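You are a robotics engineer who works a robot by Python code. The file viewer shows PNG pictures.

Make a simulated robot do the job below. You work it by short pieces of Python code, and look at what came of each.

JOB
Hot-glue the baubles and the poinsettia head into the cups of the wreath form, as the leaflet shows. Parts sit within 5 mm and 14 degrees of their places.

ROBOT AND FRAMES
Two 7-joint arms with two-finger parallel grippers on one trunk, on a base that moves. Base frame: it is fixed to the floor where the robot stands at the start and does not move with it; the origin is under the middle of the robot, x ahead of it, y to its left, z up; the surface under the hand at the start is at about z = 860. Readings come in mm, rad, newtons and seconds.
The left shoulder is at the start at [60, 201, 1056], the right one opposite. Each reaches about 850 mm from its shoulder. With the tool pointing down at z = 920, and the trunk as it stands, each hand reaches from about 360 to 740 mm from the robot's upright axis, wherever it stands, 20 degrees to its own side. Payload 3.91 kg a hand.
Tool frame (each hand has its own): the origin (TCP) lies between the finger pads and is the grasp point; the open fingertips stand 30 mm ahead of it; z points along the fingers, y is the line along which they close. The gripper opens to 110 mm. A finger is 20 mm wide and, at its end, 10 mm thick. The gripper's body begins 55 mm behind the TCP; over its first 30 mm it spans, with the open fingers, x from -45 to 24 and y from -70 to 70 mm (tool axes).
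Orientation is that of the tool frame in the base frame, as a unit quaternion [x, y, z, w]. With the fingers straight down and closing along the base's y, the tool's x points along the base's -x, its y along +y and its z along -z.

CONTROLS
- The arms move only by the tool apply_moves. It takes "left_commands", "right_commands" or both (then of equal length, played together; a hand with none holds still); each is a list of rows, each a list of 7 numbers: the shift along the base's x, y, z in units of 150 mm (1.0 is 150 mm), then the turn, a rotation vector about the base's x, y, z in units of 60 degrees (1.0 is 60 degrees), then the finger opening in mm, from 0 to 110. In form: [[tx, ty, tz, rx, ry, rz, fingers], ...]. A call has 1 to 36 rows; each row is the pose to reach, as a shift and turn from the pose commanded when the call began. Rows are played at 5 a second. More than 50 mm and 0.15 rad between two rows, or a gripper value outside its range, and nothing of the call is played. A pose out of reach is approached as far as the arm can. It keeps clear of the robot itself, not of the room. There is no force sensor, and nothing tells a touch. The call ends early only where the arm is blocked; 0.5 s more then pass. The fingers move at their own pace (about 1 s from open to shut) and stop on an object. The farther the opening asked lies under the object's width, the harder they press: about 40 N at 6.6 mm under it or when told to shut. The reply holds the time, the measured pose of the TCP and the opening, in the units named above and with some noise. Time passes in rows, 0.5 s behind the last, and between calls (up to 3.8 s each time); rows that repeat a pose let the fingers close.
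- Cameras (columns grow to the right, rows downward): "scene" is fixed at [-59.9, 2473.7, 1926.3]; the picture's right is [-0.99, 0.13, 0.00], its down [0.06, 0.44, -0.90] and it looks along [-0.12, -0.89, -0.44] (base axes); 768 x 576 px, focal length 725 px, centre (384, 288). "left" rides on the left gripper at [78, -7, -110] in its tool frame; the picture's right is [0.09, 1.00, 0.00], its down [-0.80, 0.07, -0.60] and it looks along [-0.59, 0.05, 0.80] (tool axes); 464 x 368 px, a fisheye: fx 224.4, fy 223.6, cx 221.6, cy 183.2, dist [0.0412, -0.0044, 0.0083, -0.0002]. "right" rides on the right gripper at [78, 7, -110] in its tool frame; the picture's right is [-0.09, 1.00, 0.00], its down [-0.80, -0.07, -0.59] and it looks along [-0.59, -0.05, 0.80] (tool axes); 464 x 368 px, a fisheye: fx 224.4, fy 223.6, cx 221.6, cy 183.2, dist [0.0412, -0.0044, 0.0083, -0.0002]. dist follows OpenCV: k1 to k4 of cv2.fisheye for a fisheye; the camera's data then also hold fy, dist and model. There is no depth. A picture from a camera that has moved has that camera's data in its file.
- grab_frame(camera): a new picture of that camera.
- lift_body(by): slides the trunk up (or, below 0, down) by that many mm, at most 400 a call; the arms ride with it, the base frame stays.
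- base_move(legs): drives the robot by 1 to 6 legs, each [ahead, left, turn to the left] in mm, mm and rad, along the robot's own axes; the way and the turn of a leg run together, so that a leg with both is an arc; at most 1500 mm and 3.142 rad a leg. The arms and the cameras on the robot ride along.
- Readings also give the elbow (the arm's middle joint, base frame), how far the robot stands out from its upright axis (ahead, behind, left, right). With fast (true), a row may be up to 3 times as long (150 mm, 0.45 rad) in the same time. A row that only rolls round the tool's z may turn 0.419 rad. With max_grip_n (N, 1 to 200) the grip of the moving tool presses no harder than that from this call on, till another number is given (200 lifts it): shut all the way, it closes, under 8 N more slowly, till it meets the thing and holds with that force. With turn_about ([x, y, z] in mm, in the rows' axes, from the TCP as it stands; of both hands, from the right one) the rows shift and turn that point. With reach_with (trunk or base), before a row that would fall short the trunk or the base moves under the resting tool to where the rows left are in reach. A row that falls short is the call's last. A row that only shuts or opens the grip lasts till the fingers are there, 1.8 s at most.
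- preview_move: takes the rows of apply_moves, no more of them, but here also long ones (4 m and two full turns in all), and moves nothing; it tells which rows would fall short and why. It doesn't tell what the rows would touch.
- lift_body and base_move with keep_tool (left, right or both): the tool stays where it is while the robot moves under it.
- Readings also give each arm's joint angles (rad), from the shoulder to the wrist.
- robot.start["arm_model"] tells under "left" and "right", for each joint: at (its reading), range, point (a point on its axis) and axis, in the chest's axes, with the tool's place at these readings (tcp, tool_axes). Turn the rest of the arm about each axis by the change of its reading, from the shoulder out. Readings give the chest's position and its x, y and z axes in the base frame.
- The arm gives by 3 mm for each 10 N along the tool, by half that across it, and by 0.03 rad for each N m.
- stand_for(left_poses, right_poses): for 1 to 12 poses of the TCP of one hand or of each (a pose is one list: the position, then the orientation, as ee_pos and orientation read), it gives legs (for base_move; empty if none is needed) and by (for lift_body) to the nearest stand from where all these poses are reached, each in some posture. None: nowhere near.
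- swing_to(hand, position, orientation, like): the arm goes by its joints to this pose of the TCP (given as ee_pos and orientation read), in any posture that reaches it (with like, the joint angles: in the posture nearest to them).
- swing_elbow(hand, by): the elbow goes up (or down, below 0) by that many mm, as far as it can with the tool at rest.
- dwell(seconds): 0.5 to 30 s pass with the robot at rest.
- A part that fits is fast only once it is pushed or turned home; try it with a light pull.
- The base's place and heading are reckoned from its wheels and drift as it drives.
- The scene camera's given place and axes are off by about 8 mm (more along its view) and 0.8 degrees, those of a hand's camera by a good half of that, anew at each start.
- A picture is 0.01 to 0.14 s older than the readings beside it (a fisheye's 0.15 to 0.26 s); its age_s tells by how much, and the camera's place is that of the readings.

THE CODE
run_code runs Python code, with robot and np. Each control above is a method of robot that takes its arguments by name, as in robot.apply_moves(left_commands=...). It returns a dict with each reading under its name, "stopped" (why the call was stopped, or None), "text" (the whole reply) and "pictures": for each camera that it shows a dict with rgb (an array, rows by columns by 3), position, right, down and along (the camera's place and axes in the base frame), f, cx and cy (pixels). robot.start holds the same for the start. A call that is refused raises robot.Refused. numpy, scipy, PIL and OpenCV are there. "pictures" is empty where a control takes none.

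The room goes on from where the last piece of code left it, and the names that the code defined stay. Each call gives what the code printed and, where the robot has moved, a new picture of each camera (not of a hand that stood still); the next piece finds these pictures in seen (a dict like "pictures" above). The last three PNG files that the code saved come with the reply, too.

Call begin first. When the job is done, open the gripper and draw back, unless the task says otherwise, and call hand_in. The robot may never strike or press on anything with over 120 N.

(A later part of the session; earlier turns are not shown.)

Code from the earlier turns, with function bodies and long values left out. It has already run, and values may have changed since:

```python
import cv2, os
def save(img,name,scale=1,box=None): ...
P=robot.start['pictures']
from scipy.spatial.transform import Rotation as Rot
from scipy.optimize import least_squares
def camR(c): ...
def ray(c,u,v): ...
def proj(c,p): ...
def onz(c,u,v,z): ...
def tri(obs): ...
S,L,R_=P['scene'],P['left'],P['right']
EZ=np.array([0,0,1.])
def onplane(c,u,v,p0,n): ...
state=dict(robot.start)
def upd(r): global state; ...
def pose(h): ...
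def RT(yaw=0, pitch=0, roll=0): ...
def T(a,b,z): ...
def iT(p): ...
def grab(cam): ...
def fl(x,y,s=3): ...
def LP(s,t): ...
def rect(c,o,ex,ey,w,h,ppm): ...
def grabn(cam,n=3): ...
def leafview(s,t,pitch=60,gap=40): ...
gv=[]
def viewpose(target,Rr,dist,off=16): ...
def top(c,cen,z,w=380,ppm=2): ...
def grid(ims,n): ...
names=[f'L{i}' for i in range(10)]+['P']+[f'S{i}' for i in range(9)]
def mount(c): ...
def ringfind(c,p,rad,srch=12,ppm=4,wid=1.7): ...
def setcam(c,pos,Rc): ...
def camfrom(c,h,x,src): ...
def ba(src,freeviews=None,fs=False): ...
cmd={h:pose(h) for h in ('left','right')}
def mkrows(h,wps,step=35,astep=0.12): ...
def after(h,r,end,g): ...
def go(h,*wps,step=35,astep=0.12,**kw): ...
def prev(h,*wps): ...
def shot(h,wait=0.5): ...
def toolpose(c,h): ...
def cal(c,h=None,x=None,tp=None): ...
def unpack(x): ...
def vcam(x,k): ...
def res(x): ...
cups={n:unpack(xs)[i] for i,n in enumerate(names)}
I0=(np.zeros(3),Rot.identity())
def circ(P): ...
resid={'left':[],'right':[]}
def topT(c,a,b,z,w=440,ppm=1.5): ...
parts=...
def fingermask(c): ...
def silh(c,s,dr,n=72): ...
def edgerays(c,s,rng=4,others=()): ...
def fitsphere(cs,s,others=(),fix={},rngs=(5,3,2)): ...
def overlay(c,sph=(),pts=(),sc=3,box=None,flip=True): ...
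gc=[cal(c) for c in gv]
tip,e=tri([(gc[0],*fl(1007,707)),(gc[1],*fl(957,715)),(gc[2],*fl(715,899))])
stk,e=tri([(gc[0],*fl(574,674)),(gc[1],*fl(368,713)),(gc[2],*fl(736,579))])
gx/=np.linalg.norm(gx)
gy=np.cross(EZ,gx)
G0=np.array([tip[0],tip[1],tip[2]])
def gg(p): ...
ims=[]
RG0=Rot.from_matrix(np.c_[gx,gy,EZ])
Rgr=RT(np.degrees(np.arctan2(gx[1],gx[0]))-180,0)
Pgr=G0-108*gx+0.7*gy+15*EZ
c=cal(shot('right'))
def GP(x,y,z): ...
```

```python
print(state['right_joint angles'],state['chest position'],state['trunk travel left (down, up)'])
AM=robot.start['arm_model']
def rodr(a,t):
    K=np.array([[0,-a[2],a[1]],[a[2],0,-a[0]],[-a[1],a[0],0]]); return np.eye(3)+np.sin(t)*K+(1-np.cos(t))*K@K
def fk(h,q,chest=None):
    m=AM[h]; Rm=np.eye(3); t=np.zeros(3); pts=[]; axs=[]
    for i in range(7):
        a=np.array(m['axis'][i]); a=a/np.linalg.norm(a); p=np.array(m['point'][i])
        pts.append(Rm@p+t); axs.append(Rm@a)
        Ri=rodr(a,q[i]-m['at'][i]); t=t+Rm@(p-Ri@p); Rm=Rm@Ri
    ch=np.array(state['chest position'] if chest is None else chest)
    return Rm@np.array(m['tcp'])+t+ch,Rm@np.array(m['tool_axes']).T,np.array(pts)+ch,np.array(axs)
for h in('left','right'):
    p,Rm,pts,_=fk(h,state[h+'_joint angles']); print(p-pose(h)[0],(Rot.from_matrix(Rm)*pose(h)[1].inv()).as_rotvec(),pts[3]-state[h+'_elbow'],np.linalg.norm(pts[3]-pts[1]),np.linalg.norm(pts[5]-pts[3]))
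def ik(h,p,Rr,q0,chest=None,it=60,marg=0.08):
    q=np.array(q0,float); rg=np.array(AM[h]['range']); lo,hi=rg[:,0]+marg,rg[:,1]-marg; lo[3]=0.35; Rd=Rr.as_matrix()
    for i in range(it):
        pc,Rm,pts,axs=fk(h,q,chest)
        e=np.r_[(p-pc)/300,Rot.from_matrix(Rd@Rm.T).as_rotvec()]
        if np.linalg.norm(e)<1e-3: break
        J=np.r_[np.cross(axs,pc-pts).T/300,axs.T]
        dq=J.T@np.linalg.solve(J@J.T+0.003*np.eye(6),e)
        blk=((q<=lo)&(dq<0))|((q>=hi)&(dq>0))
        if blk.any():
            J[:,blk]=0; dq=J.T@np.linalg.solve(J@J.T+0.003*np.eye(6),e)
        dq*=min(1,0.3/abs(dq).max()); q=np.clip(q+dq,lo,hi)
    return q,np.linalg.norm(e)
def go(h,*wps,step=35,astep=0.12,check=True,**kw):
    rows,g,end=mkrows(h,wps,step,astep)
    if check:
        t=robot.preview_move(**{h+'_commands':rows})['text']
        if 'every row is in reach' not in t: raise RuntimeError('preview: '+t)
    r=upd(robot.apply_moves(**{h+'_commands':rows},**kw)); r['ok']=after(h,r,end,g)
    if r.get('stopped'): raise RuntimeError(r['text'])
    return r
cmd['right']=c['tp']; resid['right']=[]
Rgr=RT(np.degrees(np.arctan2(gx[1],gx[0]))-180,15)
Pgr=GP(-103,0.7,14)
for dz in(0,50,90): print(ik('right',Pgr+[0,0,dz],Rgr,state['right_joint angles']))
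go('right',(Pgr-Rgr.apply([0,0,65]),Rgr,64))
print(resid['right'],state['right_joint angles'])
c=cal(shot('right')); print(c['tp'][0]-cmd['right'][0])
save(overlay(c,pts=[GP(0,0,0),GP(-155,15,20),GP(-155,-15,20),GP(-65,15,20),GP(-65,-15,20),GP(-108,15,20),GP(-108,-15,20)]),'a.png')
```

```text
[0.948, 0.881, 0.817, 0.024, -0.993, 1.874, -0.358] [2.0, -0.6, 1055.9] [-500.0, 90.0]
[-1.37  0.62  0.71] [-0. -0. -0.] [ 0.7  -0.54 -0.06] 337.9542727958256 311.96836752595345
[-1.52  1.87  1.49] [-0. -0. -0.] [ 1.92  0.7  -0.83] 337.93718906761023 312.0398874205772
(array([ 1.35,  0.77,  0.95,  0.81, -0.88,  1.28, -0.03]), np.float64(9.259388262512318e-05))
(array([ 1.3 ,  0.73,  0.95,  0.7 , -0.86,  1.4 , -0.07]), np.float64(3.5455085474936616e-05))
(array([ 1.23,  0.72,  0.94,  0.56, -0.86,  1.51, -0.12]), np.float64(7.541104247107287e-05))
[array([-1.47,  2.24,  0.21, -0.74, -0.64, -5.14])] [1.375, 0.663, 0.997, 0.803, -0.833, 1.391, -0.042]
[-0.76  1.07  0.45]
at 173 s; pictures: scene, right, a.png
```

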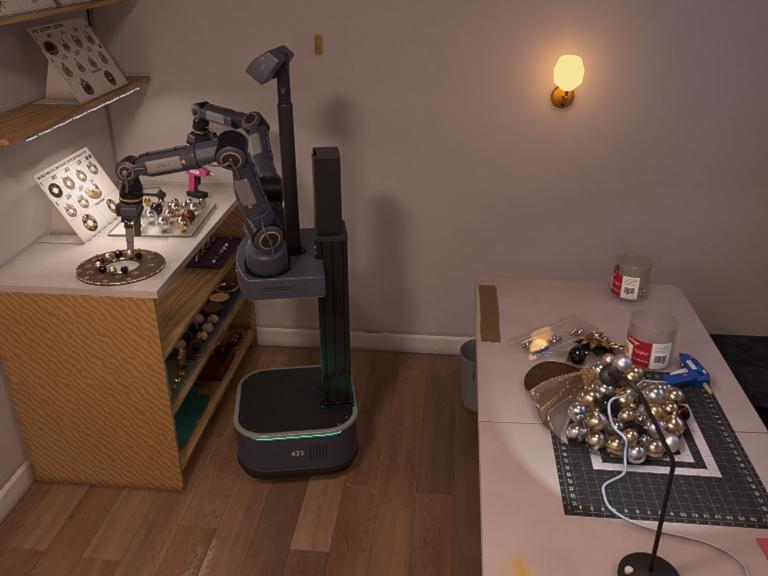

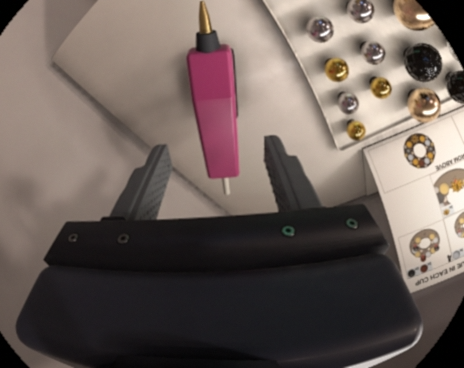

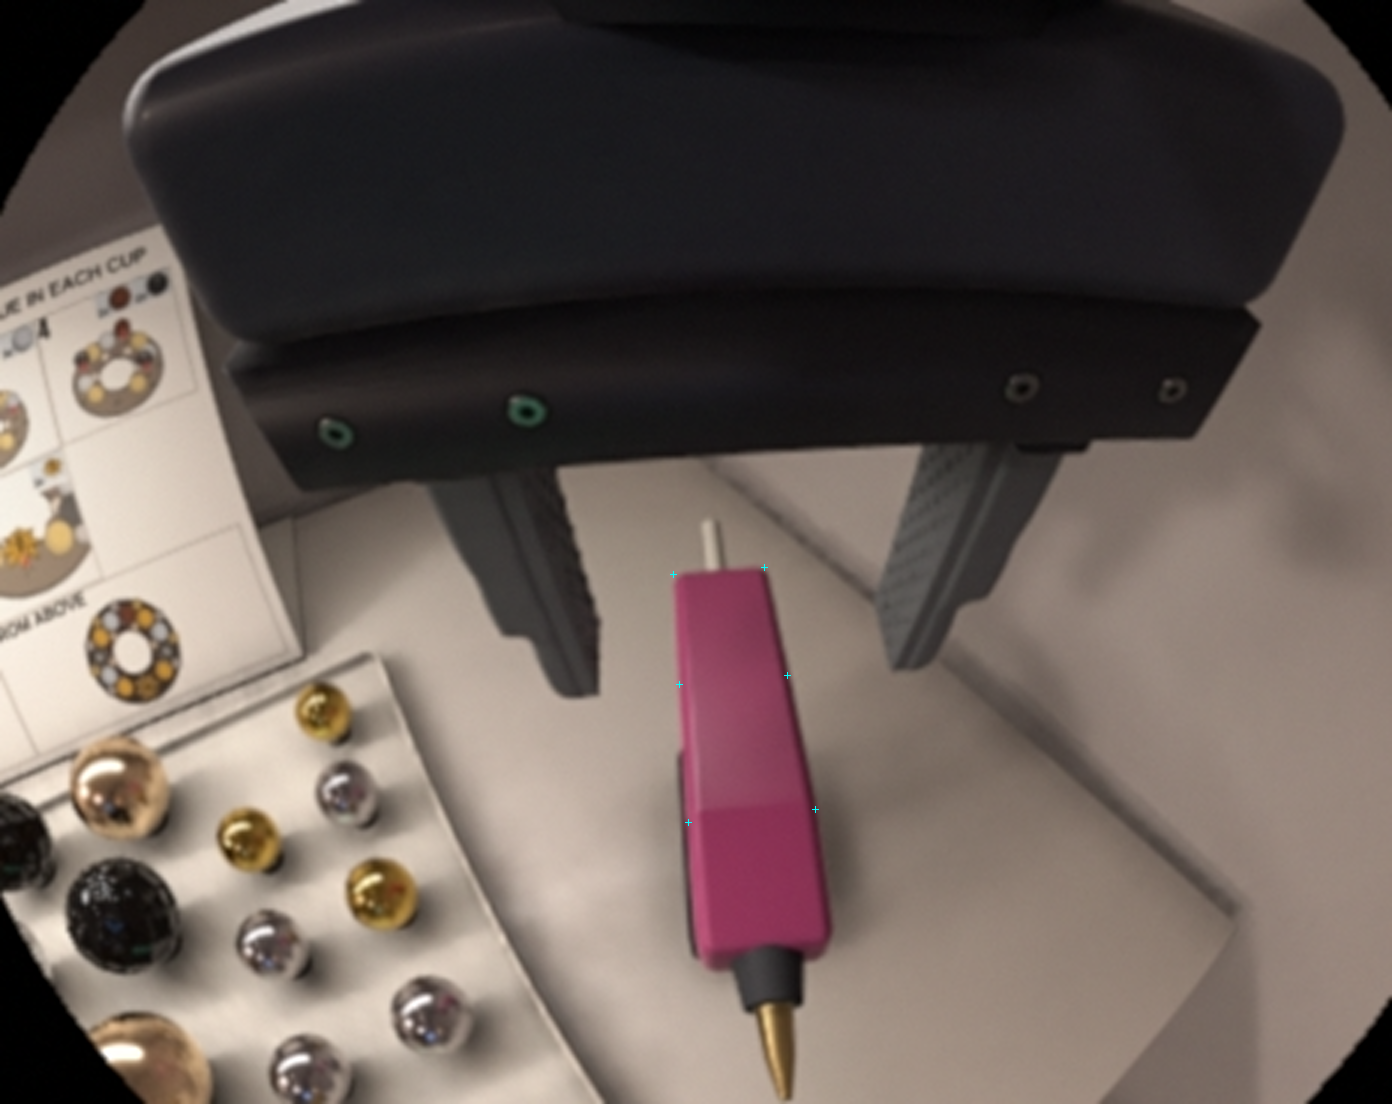

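```python
Pgr=GP(-103,0.7,14)+[0.9,-1.3,-0.3]
go('right',(Pgr,Rgr,64,15))
c=cal(shot('right')); print(gg(c['tp'][0]))
go('right',(None,None,40),(None,None,40))
go('right',(None,None,0),(None,None,0),(None,None,0),max_grip_n=40)
c=cal(shot('right')); print(state['right_grip_width'],gg(c['tp'][0])); cg0=c
gunR_t=c['tp'][1].inv()*RG0; gunp_t=c['tp'][1].inv().apply(G0-c['tp'][0]); gun_pick=(cmd['right'],c['tp'])
go('right',(Pgr+[0,0,30],Rgr,0,10))
c=cal(shot('right')); print(state['right_grip_width'],gg(c['tp'][0]))
save(grid([cg0['rgb'][:230],c['rgb'][:230]],1),'a.png',2)
```

```text
[-102.32    1.52   14.49]
31.7 [-102.48   -0.21   14.5 ]
31.7 [-102.51    1.2    44.83]
at 180 s; pictures: scene, right, a.png
```

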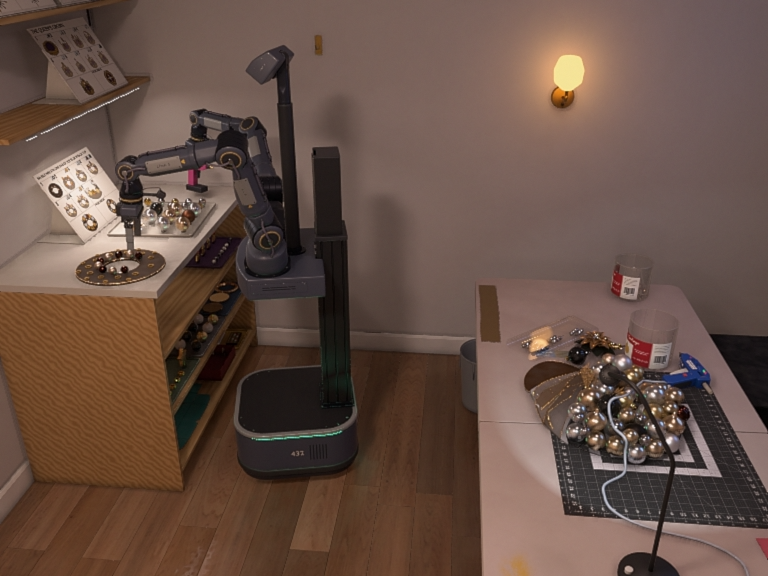

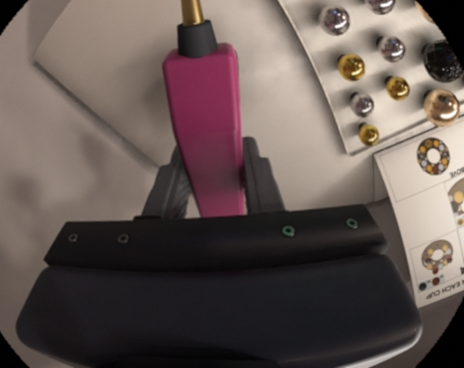

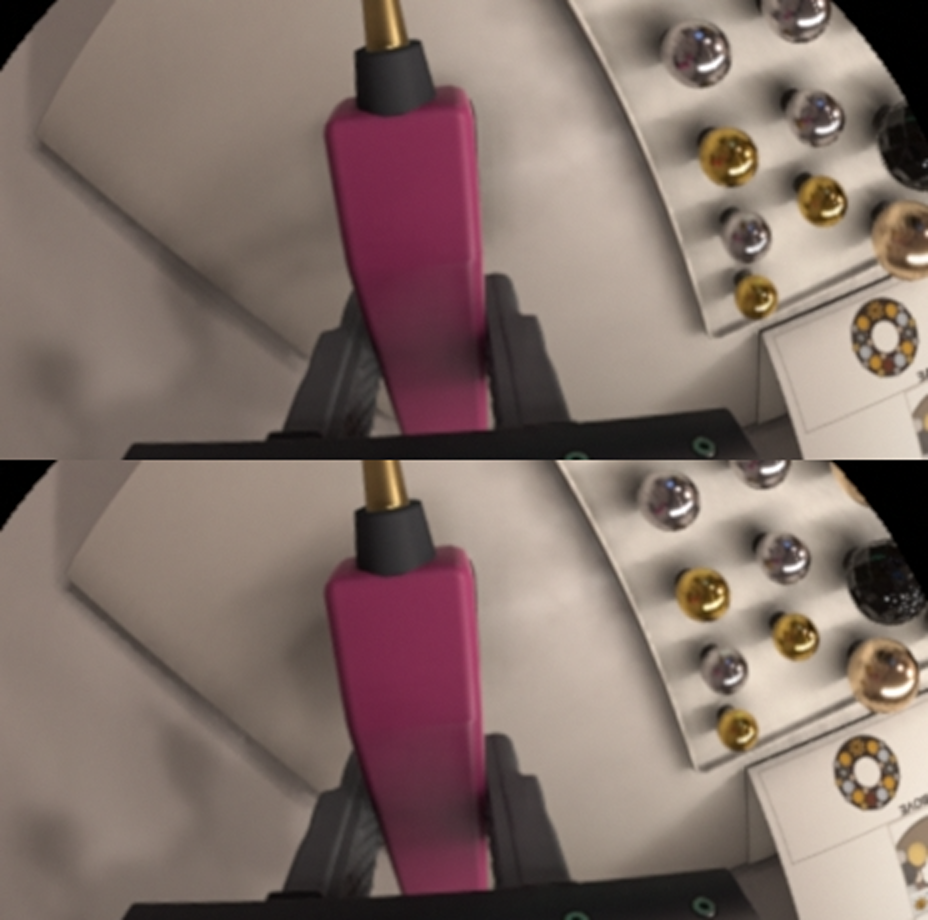

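```python
go('right',(T(505,-615,1085),Rgr,0,20),(T(450,-480,1120),RT(-25,15),0,30))
print(resid['right'][-1],state['right_joint angles'],state['right_grip_width'])
def c0(h):
    c=dict(P[h]); c['h']=h; c['tcp']=(np.array(robot.start[h+'_ee_pos']),Rot.from_quat(robot.start[h+'_orientation'])); return cal(c)
cl0,cr0=c0('left'),c0('right')
ims=[]
for z in (200,280):
    for c in (cl0,cr0):
        im=rect(c,np.array([500,400,z]),np.array([0,-1.,0]),np.array([-1.,0,0]),800,450,0.85)
        for x in range(0,451,50): cv2.line(im,(0,int(x*.85)),(im.shape[1],int(x*.85)),(0,255,255) if x%100==0 else (90,90,90),1)
        for y in range(0,801,100): cv2.line(im,(int(y*.85),0),(int(y*.85),im.shape[0]),(0,255,255) if y==400 else (90,90,90),1)
        ims.append(im)
save(grid(ims,2),'a.png')
print(onz(S,183,489,0),onz(S,256,345,0),iT(onz(S,183,489,0)),iT(onz(S,256,345,0)))
print(iT(onz(cl0,783/3,248/3,0)),iT(onz(cl0,983/3,457/3,860)))
```

```text
[-0.47 -1.13 -0.2  -2.81 -0.78 -7.42] [2.07, 0.131, 1.415, 1.452, -0.344, 1.194, -0.237] 31.7
[424.48 223.05   0.  ] [ 174.11 -839.52    0.  ] [364.52 311.55   0.  ] [ 355.77 -780.09    0.  ]
[387.08 299.38   0.  ] [369.18 305.48 860.  ]
at 182 s; pictures: scene, right, a.png
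```

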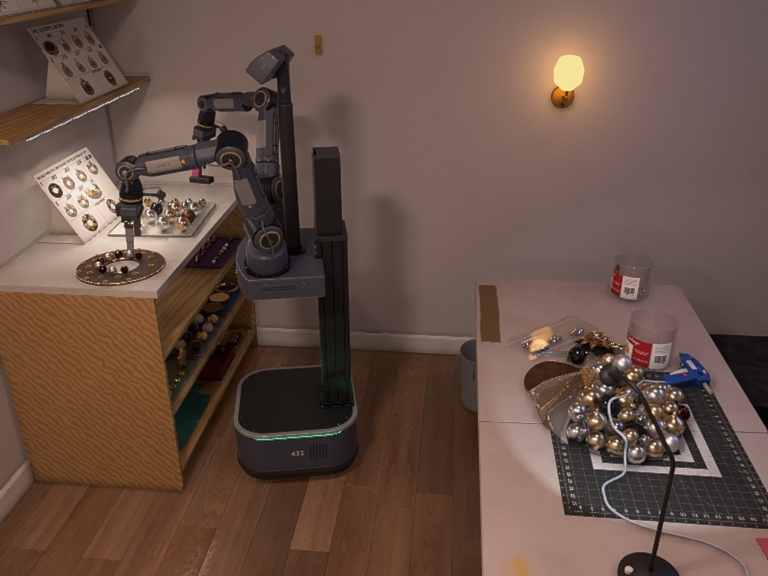

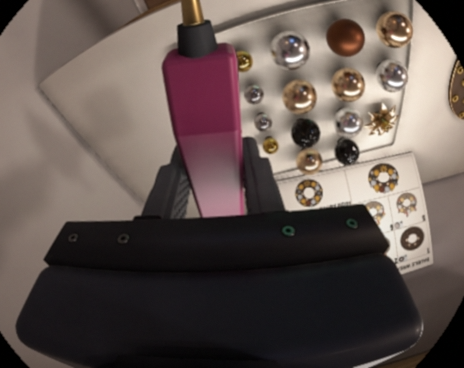

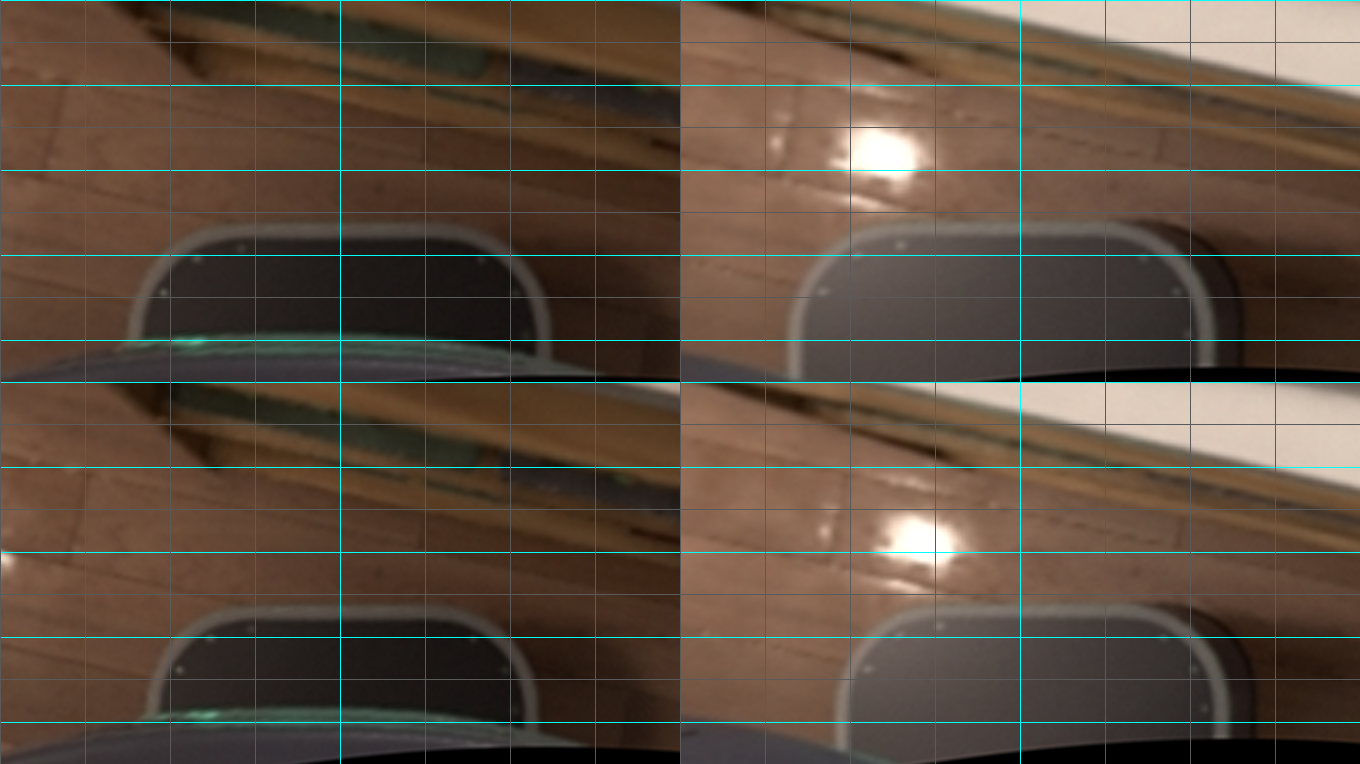

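```python
def boxpts(lo,hi,d=6):
    ax=[np.linspace(l,h_,max(2,int(np.ceil((h_-l)/d))+1)) for l,h_ in zip(lo,hi)]
    G=np.stack(np.meshgrid(*ax,indexing='ij'),-1).reshape(-1,3)
    on=((G==np.array(lo))|(G==np.array(hi))).any(1); return G[on]
def cylx(x0,x1,r0,r1,n=5):
    return np.array([[x,r*np.cos(a),r*np.sin(a)] for x,r in zip(np.linspace(x0,x1,n),np.linspace(r0,r1,n)) for a in np.linspace(0,6.28,10)])
body=boxpts([-160,-16,-17],[-35,16,21],4); k=np.clip((-35-body[:,0])/27,0,1); body[:,2]=2+(body[:,2]-2)*(0.55+0.45*k)
handle=boxpts([-145,-16,-100],[-88,16,-16],6); handle[:,0]+=(handle[:,2]+16)*np.tan(np.radians(10))
GUN=np.r_[cylx(-21,-10,4,3),cylx(-35,-21,9,7),body,handle,boxpts([-173,-23,-124],[-77,23,-99],6),cylx(-210,-160,4,4)]
def handpts(w):
    return np.r_[boxpts([-10.5,w/2,12],[10.5,w/2+11,30],3),boxpts([-10.5,-w/2-11,12],[10.5,-w/2,30],3),boxpts([-12,w/2,-55],[12,w/2+18,12],4),boxpts([-12,-w/2-18,-55],[12,-w/2,12],4),
      boxpts([-45,-70,-85],[24,70,-55],7),boxpts([-48,-75,-150],[40,75,-85],10),boxpts([24,-28,-135],[100,28,-85],10),boxpts([-48,-48,-250],[48,48,-150],12)]
HAND54=handpts(54)
s10,c10=np.sin(np.radians(10)),np.cos(np.radians(10))
hu=np.array([s10,0,c10]); cd=np.array([c10,0,-s10]); GC=np.array([-122,0,-42.])
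def grasp(var,depth=0):
    sg=1 if var=='A' else -1
    Rt=Rot.from_matrix(np.c_[hu,sg*cd,[0,sg,0]])
    return GC+Rt.apply([0,0,-depth]),Rt      # tool pose in the gun frame
order=[('L0','G'),('L3','G'),('L6','G'),('L9','G'),('L1','V'),('L4','V'),('L7','V'),('L5','B'),('L2','K'),('L8','K'),('S0','s'),('S2','s'),('S4','s'),('S6','s'),('S8','s'),('S1','g'),('S3','g'),('S5','g'),('S7','g'),('P','P')]
def formgeom():
    PP=np.array([cups[n] for n in names]); cen=np.r_[circ(PP[:10])[0],PP[:,2].mean()]
    rad={n:(cups[n]-cen)*[1,1,0]/np.linalg.norm((cups[n]-cen)[:2]) for n in names}
    return cen,rad
cen,rad=formgeom()
def obstacles(done):
    o=[np.r_[cen+rad[f'S{i}']*76+[0,0,10],15] for i in range(9)]
    for n in done: o.append(np.r_[cups[n]+[0,0,19],15.3] if n[0]=='S' else np.r_[cups[n]+[0,0,31],27.3] if n[0]=='L' else np.r_[cups[n]+[0,0,15],42])
    return np.array(o)
def clear(pts,obs):
    return (np.linalg.norm(pts[:,None,:]-obs[None,:,:3],axis=2)-obs[:,3]).min()
def gunR(var,yaw,pitch,roll):
    # yaw: heading of the hand; pitch: hand below level; roll: lean that lifts the foot
    sg=1 if var=='A' else -1
    R0=Rot.from_matrix(np.c_[[0,0,-1],[sg,0,0],np.cross([0,0,-1],[sg,0,0])])
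    return Rot.from_euler('z',yaw,degrees=True)*Rot.from_euler('y',pitch,degrees=True)*R0*Rot.from_euler('y',-roll,degrees=True)
Rt=gunR('A',0,0,10); print(Rt.apply([[-78,0,-123.5],[-100,0,0]]))
Rt=gunR('B',0,20,10); print(Rt.apply([[-78,0,-123.5],[-100,0,0]]))
chest_new=np.array([88,83,1056.])
for var in 'AB':
    gp,gR=grasp(var)
    for yaw in (-90,-60,-30,0):
        out=[]
        for n in ('L1','L4','L7','P'):
            Rg=gunR(var,yaw,20,10); p=cups[n]+Rg.apply(gp)
            q,e=ik('left',p,Rg*gR,[-0.5,0.6,0,1.6,0,0.3,1.5 if var=='B' else -1.5],chest_new,150)
            out.append((n,np.round(q,1).tolist(),round(e,2)))
        print(var,yaw,out)
```

```text
[[  0.   135.17  55.37]
 [  0.    17.36  98.48]]
[[  18.94 -135.17   52.03]
 [  33.68  -17.36   92.54]]
A -90 [('L1', [0.0, 0.9, 0.1, 1.4, 1.0, 1.0, -0.6], np.float64(0.0)), ('L4', [-0.2, 1.4, 0.1, 0.6, 0.8, 1.2, -0.2], np.float64(0.0)), ('L7', [-0.3, 1.2, 0.2, 1.1, 1.0, 0.8, -0.4], np.float64(0.0)), ('P', [-0.0, 0.8, 0.3, 1.8, 1.2, 0.7, -0.8], np.float64(0.0))]
A -60 [('L1', [0.4, 0.8, 0.6, 1.8, 1.4, 0.4, -1.0], np.float64(0.0)), ('L4', [-0.0, 1.1, 0.3, 1.2, 1.1, 0.4, -0.5], np.float64(0.0)), ('L7', [0.2, 1.4, 1.1, 1.5, 0.9, -0.3, -0.8], np.float64(0.0)), ('P', [0.7, 1.4, 1.3, 2.1, 0.8, -0.6, -0.8], np.float64(0.0))]
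A -30 [('L1', [0.9, 1.4, 1.4, 2.1, 0.5, -0.8, -0.5], np.float64(0.0)), ('L4', [0.4, 1.5, 1.3, 1.5, 0.6, -0.7, -0.5], np.float64(0.0)), ('L7', [0.1, 1.4, 1.1, 1.7, 0.4, -1.0, -0.1], np.float64(0.0)), ('P', [0.5, 1.3, 1.2, 2.3, 0.3, -1.2, -0.0], np.float64(0.0))]
A 0 [('L1', [0.6, 1.4, 1.3, 2.2, 0.3, -1.6, 0.0], np.float64(0.0)), ('L4', [0.3, 1.5, 1.2, 1.6, 0.3, -1.4, -0.1], np.float64(0.0)), ('L7', [-0.1, 1.5, 1.0, 1.7, 0.5, -1.7, 0.2], np.float64(0.0)), ('P', [0.1, 1.3, 1.1, 2.3, 0.6, -1.9, 0.4], np.float64(0.0))]
B -90 [('L1', [0.1, 0.7, 0.1, 2.0, 1.2, 0.9, 2.2], np.float64(0.0)), ('L4', [-0.1, 1.0, 0.1, 1.4, 1.1, 0.9, 2.6], np.float64(0.0)), ('L7', [-0.3, 1.0, 0.4, 1.6, 1.3, 0.5, 2.3], np.float64(0.0)), ('P', [-0.0, 0.7, 0.4, 2.2, 1.6, 0.6, 1.8], np.float64(0.0))]
B -60 [('L1', [0.8, 1.4, 1.4, 2.2, 0.9, -0.5, 2.3], np.float64(0.0)), ('L4', [0.3, 1.4, 1.2, 1.6, 1.0, -0.3, 2.2], np.float64(0.0)), ('L7', [0.1, 1.5, 1.2, 1.7, 0.5, -0.7, 2.8], np.float64(0.0)), ('P', [0.4, 1.5, 1.3, 2.4, 0.4, -1.0, 2.8], np.float64(0.0))]
B -30 [('L1', [0.5, 1.5, 1.3, 2.2, 0.3, -1.2, 2.9], np.float64(0.0)), ('L4', [0.2, 1.5, 1.2, 1.6, 0.4, -0.9, 2.9], np.float64(0.0)), ('L7', [-0.1, 1.7, 1.3, 1.6, 0.3, -1.3, 2.9], np.float64(0.0)), ('P', [0.2, 1.8, 1.3, 2.2, 0.2, -1.7, 2.9], np.float64(0.0))]
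B 0 [('L1', [-1.2, 1.1, -0.7, 2.0, -2.2, 0.6, 1.4], np.float64(0.0)), ('L4', [-1.1, 1.3, -0.7, 1.3, -1.6, 0.4, 0.8], np.float64(0.0)), ('L7', [-1.3, 1.4, -0.5, 1.2, -1.3, 0.7, 0.5], np.float64(0.0)), ('P', [-1.6, 1.1, -0.6, 2.0, -1.7, 0.7, 1.1], np.float64(0.0))]
at 182 s; pictures: none, as the robot has not moved
```

```python
def gunR(var,yaw,pitch,roll):
    sg=1 if var=='A' else -1
    R0=Rot.from_matrix(np.c_[[0,0,-1],[sg,0,0],np.cross([0,0,-1],[sg,0,0])])
    return Rot.from_euler('z',yaw,degrees=True)*Rot.from_euler('y',pitch,degrees=True)*R0*Rot.from_euler('y',roll,degrees=True)
gp,gR=grasp('A',0)
def planglue(n,done,chest,gp,gR,top=1,yaws=range(-135,-44,15)):
    hand=gR.apply(HAND54)+gp; obs_=obstacles(done); out=[]
    for yaw in yaws:
        for pitch in (0,5,10,15,20,25,30):
            for roll in (0,5,10,15,20,25):
                Rg=gunR('A',yaw,pitch,roll); o=cups[n]+[0,0,1]
                W=Rg.apply(GUN)+o; H=Rg.apply(hand)+o
                W=W[W[:,2]<960]; Hz=H[:,2].min(); H=H[H[:,2]<960]
                cg=clear(W,obs_); ch=clear(H,obs_) if len(H) else 30
                tilt=np.degrees(np.arccos(-Rg.apply([1,0,0])[2]))
                sc=min(cg,14,ch-4)-0.12*tilt-0.03*abs(yaw+85)-0.05*abs(pitch-12)-0.05*abs(roll-10)
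                out.append((sc,yaw,pitch,roll,cg,ch,tilt))
    out.sort(reverse=True); res_=[]
    for o in out:
        Rg=gunR('A',*o[1:4]); p=cups[n]+Rg.apply(gp)
        q,e=ik('left',p,Rg*gR,[0,0.9,0.1,1.4,1,1,-0.6],chest,100,0.15)
        q2,e2=ik('left',p+[0,0,80],Rg*gR,q,chest,100,0.15)
        if max(e,e2)<2e-3 and q[3]>0.55:
            res_.append((o,q))
            if len(res_)>=top: break
    return res_
done=[]
for n,_ in order:
    r=planglue(n,done,chest_new,gp,gR)[0]; print(n,np.round(r[0],1),r[1]); done.append(n)
```

```text
code32:16: RuntimeWarning: invalid value encountered in arccos
  tilt=np.degrees(np.arccos(-Rg.apply([1,0,0])[2]))
L0 [ 12.6 -75.    0.    0.   22.   53.2   0. ] [ 0.39  0.83  0.36  1.95  1.46  0.97 -1.41]
L3 [ 12.6 -75.    0.    0.   18.6  72.8   0. ] [ 0.19  1.1   0.3   1.29  1.28  1.   -0.97]
L6 [ 12.  -75.    5.   10.   16.8  20.   11.2] [-0.03  1.17  0.48  1.39  1.48  0.57 -1.35]
L9 [ 12.  -75.   10.    5.   22.9  20.8  11.2] [ 0.02  0.93  0.5   1.98  2.06  0.57 -1.87]
L1 [ 12.6 -75.    0.    0.   18.   49.6   0. ] [ 0.37  0.88  0.31  1.74  1.35  1.02 -1.23]
L4 [ 10.6 -90.   20.    0.   14.7  24.8  20. ] [-0.17  1.27  0.08  0.77  0.9   1.11 -0.42]
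L7 [ 12.3 -75.    5.    5.   23.5  26.2   7.1] [-0.01  1.16  0.55  1.56  1.71  0.51 -1.54]
L5 [   0.5 -105.    10.    10.     2.9    7.1   14.1] [-0.18  1.42  0.21  0.58  0.88  1.36 -0.62]
L2 [ 12.5 -75.    0.    0.   13.9  28.8   0. ] [ 0.29  0.98  0.29  1.5   1.29  1.03 -1.07]
L8 [ 12.  -75.   10.    5.   16.6  21.7  11.2] [-0.04  1.05  0.55  1.77  1.98  0.46 -1.78]
S0 [   4.8 -135.     0.    25.    10.7   33.3   25. ] [ 0.21  1.08  0.29  1.27  0.59  1.85 -1.27]
S2 [ -0.  -75.    0.    0.    1.4  47.    0. ] [ 0.26  1.06  0.26  1.28  1.24  1.08 -0.93]
S4 [  3.2 -60.   15.    0.    6.4  13.2  15. ] [-0.11  1.16  0.26  1.14  1.36  0.46 -0.81]
S6 [  9.7 -45.   20.   10.   14.6  19.7  22.3] [-0.95  1.15 -0.5   1.46  2.71  0.46 -1.4 ]
S8 [  10.3 -105.    20.    10.    15.    19.8   22.3] [-0.31  1.02  0.31  1.57  1.04  0.73 -0.95]
S1 [  1.2 -60.    0.    0.    3.   39.5   0. ] [ 0.46  0.85  0.35  1.8   1.59  0.92 -1.4 ]
S3 [ -13.6 -105.    15.    20.    -9.4   26.8   24.8] [-0.06  1.32  0.18  0.65  0.78  1.46 -0.81]
S5 [  7.1 -45.   30.    5.   13.4  17.1  30.4] [-0.58  1.17 -0.15  1.1   1.3   0.14 -0.26]
S7 [   7.5 -105.    30.     5.    13.8   16.9   30.4] [-0.53  1.2   0.11  1.08  0.82  0.88 -0.46]
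P [   9.4 -135.    20.    10.    27.6   20.6   22.3] [-0.19  0.98  0.23  1.49  0.63  1.35 -0.96]
at 182 s; pictures: none, as the robot has not moved
```

```python
def planglue(n,done,chest,gp,gR,top=1,yaws=range(-120,-44,10),dz=1):
    hand=gR.apply(HAND54)+gp; obs_=obstacles(done); out=[]
    for yaw in yaws:
        for pitch in (-5,0,5,10,15,20,25,30):
            for roll in range(-25,26,5):
                Rg=gunR('A',yaw,pitch,roll); o=cups[n]+[0,0,dz]
                W=Rg.apply(GUN)+o; H=Rg.apply(hand)+o
                low=min(H[:,2].min(),W[GUN[:,0]<-60,2].min())
                if low<892: continue
                W=W[W[:,2]<950]; H=H[H[:,2]<955]
                cg=clear(W,obs_); ch=clear(H,obs_) if len(H) else 30
                tilt=np.degrees(np.arccos(min(1,-Rg.apply([1,0,0])[2])))
                sc=min(cg,14,ch-4)-0.1*tilt-0.03*abs(yaw+85)-0.06*abs(pitch-12)
                out.append((sc,yaw,pitch,roll,cg,ch,tilt,low))
    out.sort(reverse=True); res_=[]
    for o in out:
        Rg=gunR('A',*o[1:4]); p=cups[n]+Rg.apply(gp)
        q,e=ik('left',p,Rg*gR,[0,0.9,0.1,1.4,1,1,-0.6],chest,100,0.15)
        q2,e2=ik('left',p+[0,0,80],Rg*gR,q,chest,100,0.15)
        if max(e,e2)<2e-3 and q[3]>0.55 and q[5]>0.35:
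            res_.append((o,q))
            if len(res_)>=top: break
    return res_
done=[]
for n,_ in order:
    r=planglue(n,done,chest_new,gp,gR)[0]; print(n,np.round(r[0],1),r[1]); done.append(n)
```

```text
L0 [ 13.1 -80.    0.    0.   22.2  52.5   0.  915.1] [ 0.35  0.85  0.33  1.89  1.35  1.02 -1.31]
L3 [ 13.1 -80.    0.    0.   18.6  77.4   0.  914.8] [ 0.17  1.13  0.27  1.19  1.2   1.09 -0.88]
L6 [ 12.6 -90.   10.    5.   21.   18.4  11.2 930.7] [-0.19  1.24  0.26  1.06  1.09  0.89 -0.76]
L9 [ 12.6 -80.   10.    5.   23.3  18.8  11.2 930.9] [ 0.05  0.96  0.53  1.92  1.81  0.54 -1.68]
L1 [ 13.1 -80.    0.    0.   17.2  51.8   0.  914.9] [ 0.34  0.91  0.29  1.67  1.25  1.09 -1.14]
L4 [ 12.9 -90.    5.    0.   16.5  19.2   5.  922.2] [-0.02  1.3   0.2   0.82  1.04  1.19 -0.61]
L7 [ 12.7 -80.   10.    0.   22.4  22.8  10.  929.7] [-0.12  1.14  0.42  1.42  1.41  0.56 -1.07]
L5 [  9.4 -70.   30.   -5.   14.1  18.   30.4 918.5] [-0.38  1.21 -0.07  0.94  0.97  0.65 -0.13]
L2 [ 13.1 -80.    0.    0.   14.1  29.2   0.  914.8] [ 0.27  1.01  0.27  1.41  1.21  1.11 -0.99]
L8 [ 12.8 -90.    5.    0.   13.9  19.7   5.  922.9] [-0.06  1.11  0.42  1.56  1.35  0.74 -1.13]
S0 [   4.9 -120.    -5.    25.     9.5   44.8   25.5  904.4] [ 0.32  1.02  0.28  1.44  0.74  1.68 -1.34]
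S2 [  4.5 -90.   -5.   -5.    6.4  45.1   7.1 899.9] [ 0.21  1.27  0.23  0.87  1.09  1.44 -0.63]
S4 [ 10.9 -70.   15.  -20.   14.2  24.3  24.8 896.8] [-0.15  1.34  0.06  0.74  1.15  0.82 -0.14]
S6 [  9.6 -50.   20.   10.   13.4  18.1  22.3 923.2] [-0.73  1.09 -0.19  1.44  2.65  0.4  -1.66]
S8 [  10.8 -100.    20.    10.    15.8   18.5   22.3  923.4] [-0.29  1.    0.34  1.63  1.13  0.63 -1.01]
S1 [  3.8 -60.   -5.   -5.    6.3  44.7   7.1 900. ] [ 0.5   0.91  0.35  1.76  1.57  1.01 -1.34]
S3 [ 10.3 -50.   15.  -20.   14.8  26.6  24.8 896.5] [ 0.07  1.08  0.24  1.25  1.57  0.48 -0.68]
S5 [ 10.2 -80.   25.  -10.   13.9  20.3  26.8 913.6] [-0.37  1.4  -0.04  0.6   0.94  0.88 -0.02]
S7 [ 10.6 -70.   20.   15.   15.5  18.3  24.8 920.6] [-0.45  1.02  0.25  1.61  2.25  0.36 -1.83]
P [ 11.9 -80.   10.   15.   26.2  19.6  18.  925.4] [ 0.2   0.8   0.49  2.12  1.71  0.65 -1.82]
at 182 s; pictures: none, as the robot has not moved
```

```python
before={h:pose(h) for h in cmd}; b0=np.array(state['robot x, y, heading'])
r=upd(robot.base_move(legs=[[85,83,0]])); print(r['text'])
b1=np.array(state['robot x, y, heading'])
Rb=Rot.from_euler('z',b1[2]-b0[2])
for h in cmd:
    cmd[h]=(Rb.apply(cmd[h][0]-np.r_[b0[:2],0])+np.r_[b1[:2],0],Rb*cmd[h][1]); print(h,pose(h)[0]-cmd[h][0])
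```

```text
time_s: 183.9
left_ee_pos: [538.5, 384.4, 1097.7]
left_orientation: [-0.001, 0.999, 0.0, 0.044]
left_grip_width: 109.4
left_joint angles: [0.326, 0.213, 0.367, 1.581, -0.443, 1.302, 0.126]
left_elbow: [213.2, 422.2, 1356.3]
right_ee_pos: [417.6, -481.6, 1120.9]
right_orientation: [0.218, 0.967, -0.031, 0.127]
right_grip_width: 31.7
right_joint angles: [2.068, 0.131, 1.414, 1.452, -0.346, 1.194, -0.236]
right_elbow: [125.6, -266.3, 1358.8]
trunk travel left (down, up): [-500.0, 90.0]
robot x, y, heading: [83.9, 81.4, -0.002]
stands out: [492.0, 287.0, 402.0, 622.0]
chest position: [86.3, 85.4, 1056.0]
chest axes: [[1.0, -0.0005, -0.0017], [0.0005, 1.0, 0.0003], [0.0017, -0.0003, 1.0]]
left [ 7.56  2.3  -1.93]
right [6.23 3.67 0.9 ]
at 184 s; pictures: scene, right, left
```

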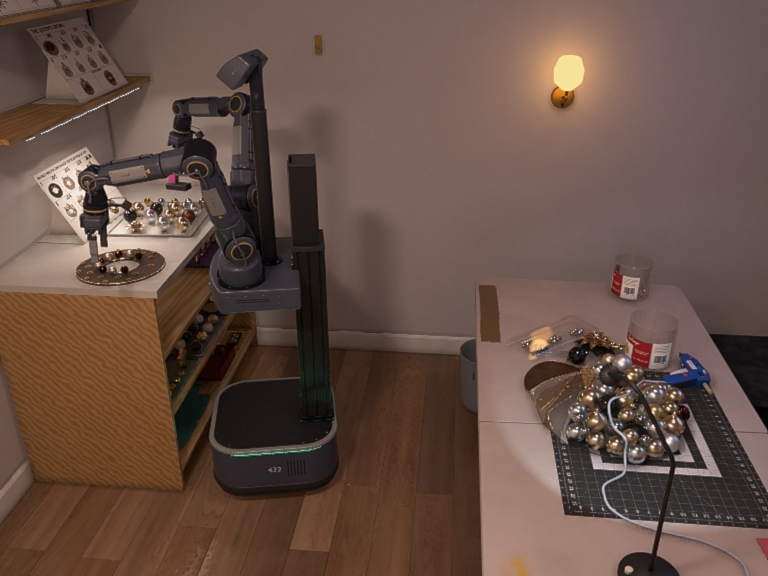

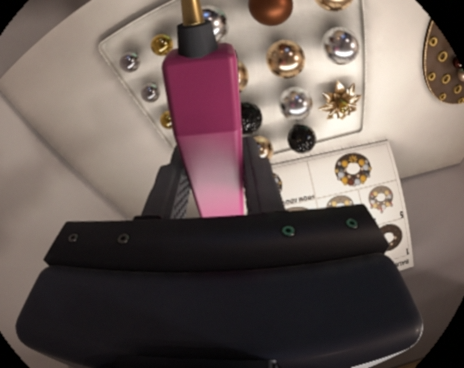

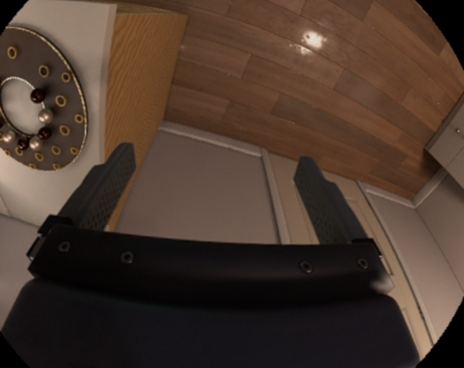

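```python
for h in cmd: cmd[h]=toolpose(shot(h,0),h)
resid={'left':[],'right':[]}
def findcups(c,ns=None,srch=6,thr=0.82):
    out={}
    for n in (ns or names):
        q,sc=ringfind(c,cups[n],7 if n[0]=='S' else 9.3,srch)
        if sc>thr: out[n]=proj(c,q)
    return out
def pnp(c,f,sig=(5,5,5,8,8,8)):
    ns=list(f); Pn=np.array([cups[n] for n in ns]); uv=np.array([f[n] for n in ns]); p0,R0=c['tp']
    def mk(x): return cal(c,tp=(p0+x[:3],Rot.from_rotvec(x[3:]/1000)*R0))
    s=least_squares(lambda x:np.r_[(proj(mk(x),Pn)-uv).ravel()/0.12,x/sig],np.zeros(6),loss='soft_l1',f_scale=2)
    return mk(s.x),s.x,s.fun[:-6].std()*.12
lv2=[]
for y,p,d in [(0,5,290),(-45,5,290),(-90,0,290),(-90,25,280),(-45,25,280),(20,10,290)]:
    ps=viewpose(cen,RT(y,p),d,16); go('left',ps); c=cal(shot('left')); f=findcups(c,srch=12); c['f_']=f; lv2.append(c)
    c2,x,e=pnp(c,f); print(len(f),x,round(e,3),c['tp'][0]-ps[0])
```

```text
20 [-0.59 -2.16 -0.16  1.04 -0.33  0.2 ] 0.052 [ 0.09 -0.08 -0.55]
17 [-0.93 -1.9   0.24  0.1  -0.5  -0.09] 0.062 [ 0.2   0.06 -0.33]
18 [-0.02 -0.74  0.06 -0.15  1.01 -1.5 ] 0.092 [-0.03 -0.84 -0.13]
11 [-0.04 -0.66  0.62 -4.41  1.01  0.18] 0.133 [0.15 0.5  0.47]
10 [-0.88 -0.41  0.08 -2.8   0.03  2.82] 0.039 [ 0.05 -2.74 -0.76]
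16 [ 0.46 -1.34 -0.33  1.65 -0.98  1.36] 0.035 [-0.92 -1.51 -0.01]
at 199 s; pictures: scene, left
```

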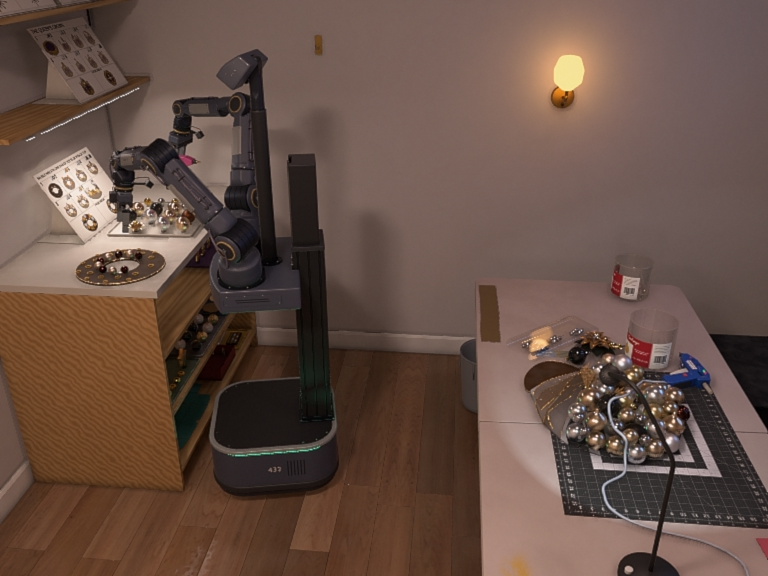

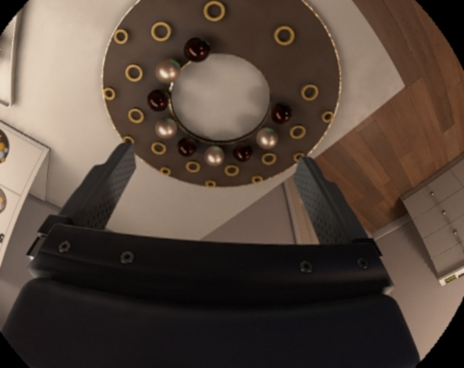

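```python
sh=np.array([0.3,1.2,0])
cups={n:cups[n]+sh for n in cups}; parts={n:parts[n]+np.r_[sh,0] for n in parts}; cen,rad=formgeom()
gunp_t[1]=0
def right_for_gun(Gp,Rg):
    Rt=Rg*gunR_t.inv(); return Gp-Rt.apply(gunp_t),Rt
for head in (180,170):
  for dn in (0,20,35):
    Rg=Rot.from_euler('z',head,degrees=True)*Rot.from_euler('y',dn,degrees=True)
    Gp=T(560,-90,1010)-Rg.apply(GC)
    pr=right_for_gun(Gp,Rg); pl=(Gp+Rg.apply(gp),Rg*gR)
    print(head,dn,Gp,(Rg.apply(GUN)+Gp)[:,2].min(),ik('right',*pr,[0.3,0.3,0.3,1.6,-0.5,1,0.3]),ik('left',*pl,[0,0.9,0.1,1.4,1,1,-0.6]),ik('left',pl[0]-pl[1].apply([0,0,100]),pl[1],[0,0.9,0.1,1.4,1,1,-0.6]))
print(state['left_joint angles'])
```

```text
180 0 [ 404.14 -211.83 1052.  ] 928.0 (array([ 0.37,  0.05,  0.33,  1.88, -0.42,  0.96,  0.12]), np.float64(0.000784553422979021)) (array([-0.33,  1.22,  0.39,  1.48,  1.72,  0.73,  0.23]), np.float64(0.00013552525673050011)) (array([-0.18,  1.05,  0.31,  1.7 ,  1.64,  0.87,  0.22]), np.float64(7.48807623071191e-05))
180 20 [ 397.14 -211.83 1007.74] 917.5542986459004 (array([ 0.4 , -0.15,  0.24,  2.19, -0.37,  0.45,  0.02]), np.float64(0.0002217780556264395)) (array([-0.31,  1.23,  0.43,  1.48,  1.69,  0.7 , -0.12]), np.float64(0.00037184179317724863)) (array([-0.15,  1.06,  0.35,  1.7 ,  1.62,  0.84, -0.13]), np.float64(0.00018286276870979176))
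180 35 [ 402.12 -211.83  974.43] 917.0185927325056 (array([ 0.31, -0.21,  0.05,  2.41, -0.51,  0.02,  0.09]), np.float64(0.00040612569637982855)) (array([-0.29,  1.24,  0.46,  1.48,  1.68,  0.68, -0.39]), np.float64(9.627482722008951e-05)) (array([-0.12,  1.07,  0.39,  1.7 ,  1.6 ,  0.82, -0.39]), np.float64(1.5044223401668086e-05))
170 0 [ 406.   -190.65 1052.  ] 928.0 (array([ 0.3 ,  0.06,  0.3 ,  1.89, -0.49,  0.98,  0.36]), np.float64(0.0005080633754089699)) (array([-0.38,  1.24,  0.28,  1.33,  1.46,  0.9 ,  0.52]), np.float64(0.0006116125181521017)) (array([-0.23,  1.11,  0.21,  1.49,  1.39,  1.05,  0.5 ]), np.float64(0.0006726902273319613))
170 20 [ 399.1  -189.43 1007.74] 917.5542986459004 (array([ 0.34, -0.13,  0.29,  2.21, -0.71,  0.5 ,  0.57]), np.float64(0.00012977298935678191)) (array([-0.36,  1.25,  0.32,  1.33,  1.43,  0.88,  0.17]), np.float64(0.0007197347038201532)) (array([-0.2 ,  1.11,  0.25,  1.49,  1.36,  1.02,  0.16]), np.float64(0.0006788283546812499))
170 35 [ 404.   -190.29  974.43] 917.0185927325057 (array([ 0.66, -0.22,  0.52,  2.44, -1.88,  0.18,  1.72]), np.float64(0.0006282845764033038)) (array([-0.34,  1.26,  0.35,  1.33,  1.41,  0.86, -0.08]), np.float64(6.550032105794306e-05)) (array([-0.18,  1.12,  0.28,  1.49,  1.34,  1.  , -0.1 ]), np.float64(1.0797476787829702e-05))
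[-0.572, 0.826, 0.298, 1.312, -0.653, 1.286, 1.389]
at 199 s; pictures: none, as the robot has not moved
```

```python
RgH=Rot.from_euler('z',180,degrees=True); GpH=T(560,-90,1020)-RgH.apply(GC)
prH=right_for_gun(GpH,RgH); plH=(GpH+RgH.apply(gp),RgH*gR)
go('left',([580,40,1090],RT(-20,10)),([560,30,1080],gunR('A',-85,45,0)*gR,90))
print(state['left_joint angles'])
go('left',(plH[0]-plH[1].apply([0,0,130])+[0,0,30],plH[1],90),(plH[0]-plH[1].apply([0,0,130]),plH[1],90))
print(state['left_joint angles'],state['left_elbow'])
go('right',(prH[0]+[-20,-60,45],prH[1]),prH,step=25)
print(state['right_joint angles'],resid['right'][-1],resid['left'][-1])
cl=cal(shot('left')); 
def gunpts(Gp,Rg): return Gp+Rg.apply([[0,0,0],[-145,-16,-16],[-159,-16,-96],[-112,-16,-16],[-125,-16,-96],[-160,-16,-16],[-90,0,-21],[-98,0,-55],[-208,0,1]])
def gun_from_right(c): 
    p,Rr=c['tp']; return p+Rr.apply(gunp_t),Rr*gunR_t
cr=cal(shot('right',0))
save(overlay(cl,pts=gunpts(*gun_from_right(cr)),flip=False),'a.png')
```

```text
[0.166, 0.658, 0.805, 1.632, -0.152, 0.75, 0.463]
[0.389, 1.396, 1.096, 1.773, 0.616, 0.271, 0.768] [449.7, 423.1, 1068.9]
[1.854, -0.382, 1.489, 1.859, 0.168, 0.951, -0.415] [-0.82 -2.63  1.01 -1.06  4.06  0.08] [-3.64 -0.97 -1.   -0.17  4.26  1.99]
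at 209 s; pictures: scene, right, left, a.png
```

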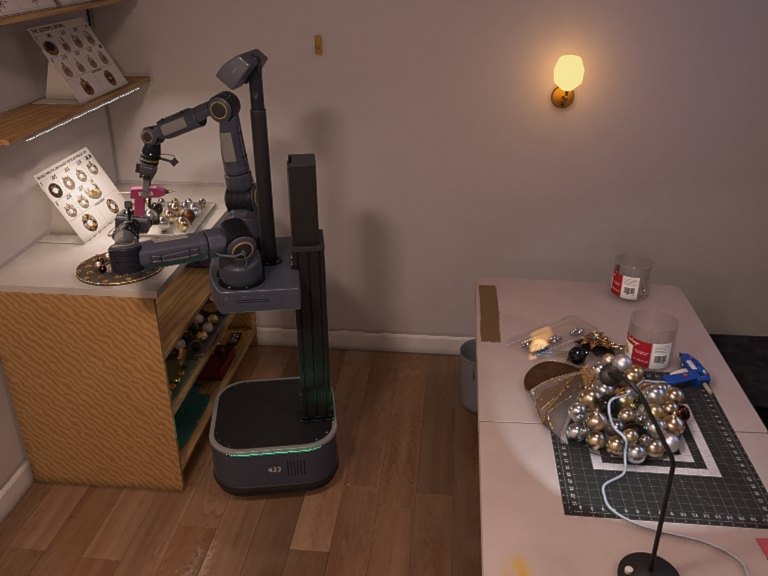

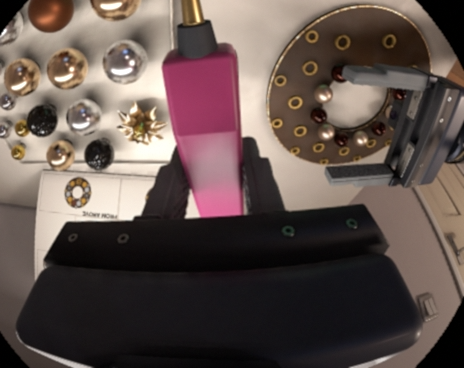

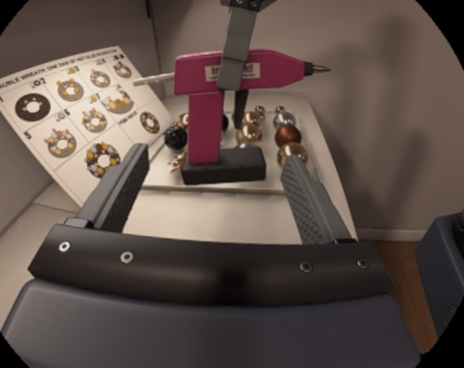

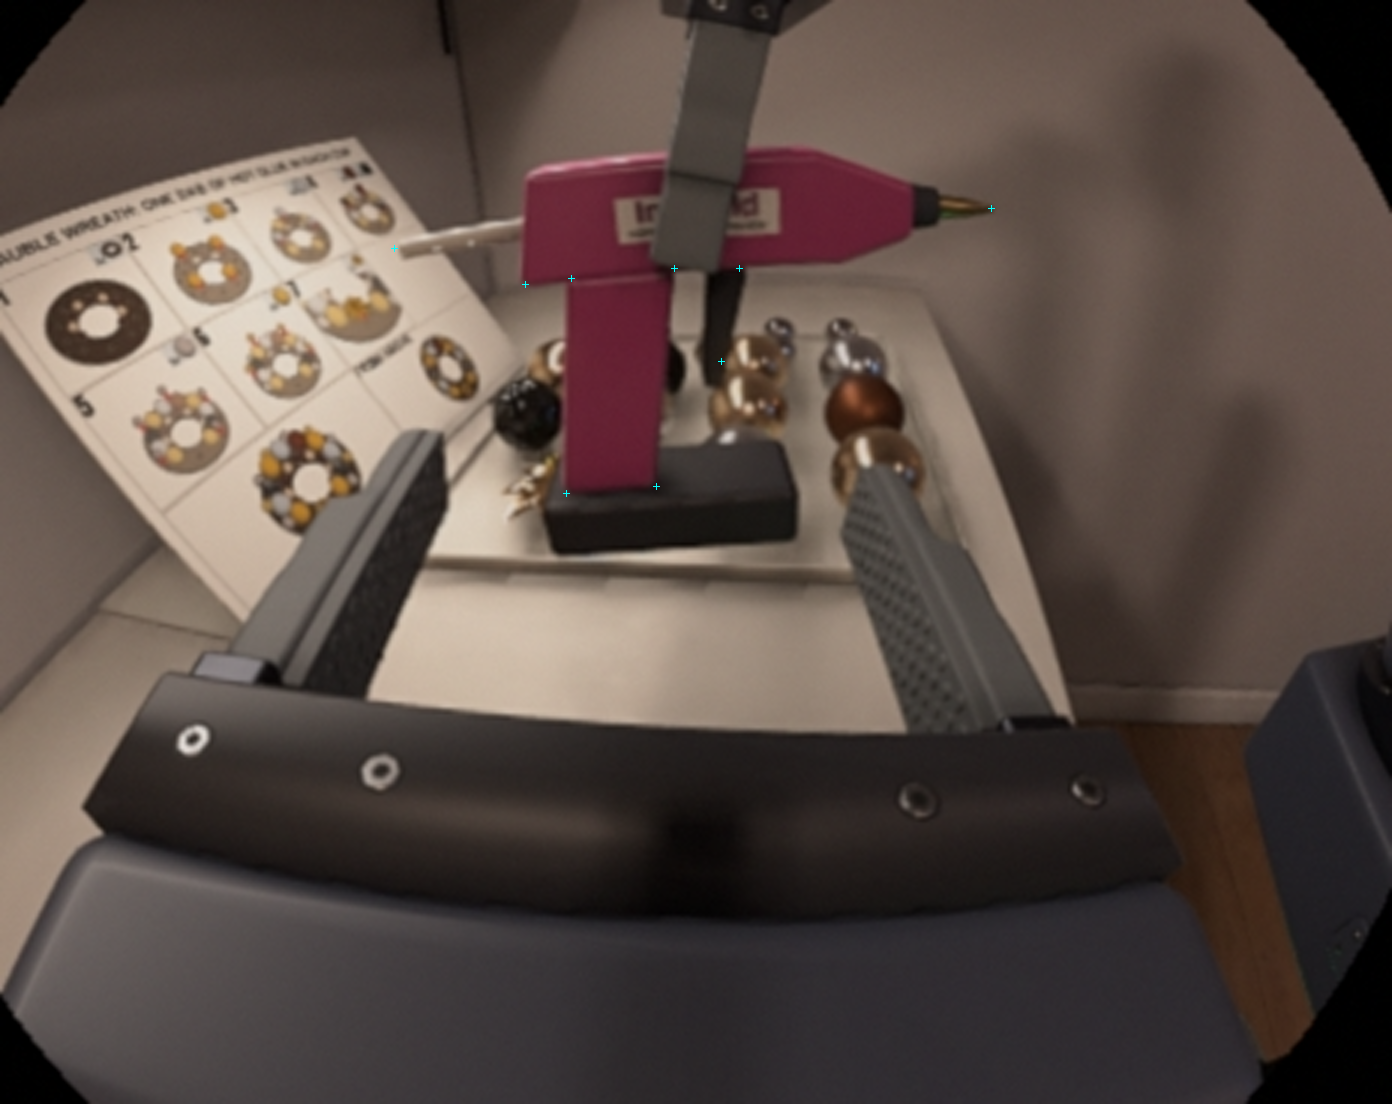

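```python
go('left',(plH[0]-plH[1].apply([0,0,55]),plH[1],90,20))
cl=cal(shot('left')); cr=cal(shot('right',0))
Gp_,Rg_=gun_from_right(cr); pt,Rt=cl['tp']
print('grip centre in left tool',Rt.inv().apply(Gp_+Rg_.apply(GC)-pt),(Rt.inv()*Rg_*gR).as_rotvec()*57.3,pt-cmd['left'][0])
def toolrect(c,z,box=(-70,120,90,-80),ppm=5,gridon=True):
    y0,y1,x1,x0=box; cc=cal(c,tp=I0)
    im=rect(cc,np.array([x1,y0,z],float),np.array([0,1.,0]),np.array([-1.,0,0]),y1-y0,x1-x0,ppm)
    if gridon:
        for y in range(y0,y1,10): cv2.line(im,(int((y-y0)*ppm),0),(int((y-y0)*ppm),im.shape[0]),(0,255,255) if y%50==0 else (110,110,110),1)
        for x in range(x1,x0,-10): cv2.line(im,(0,int((x1-x)*ppm)),(im.shape[1],int((x1-x)*ppm)),(0,255,255) if x%50==0 else (110,110,110),1)
    return im
save(np.hstack([toolrect(cl,55-16,(-50,50,50,-60),7),toolrect(cl,55-5,(-50,50,50,-60),7)]),'a.png')
```

```text
grip centre in left tool [ 0.22  1.1  55.77] [-0.18  0.12 -0.11] [-0.46 -2.13  0.74]
at 211 s; pictures: scene, left, a.png
```

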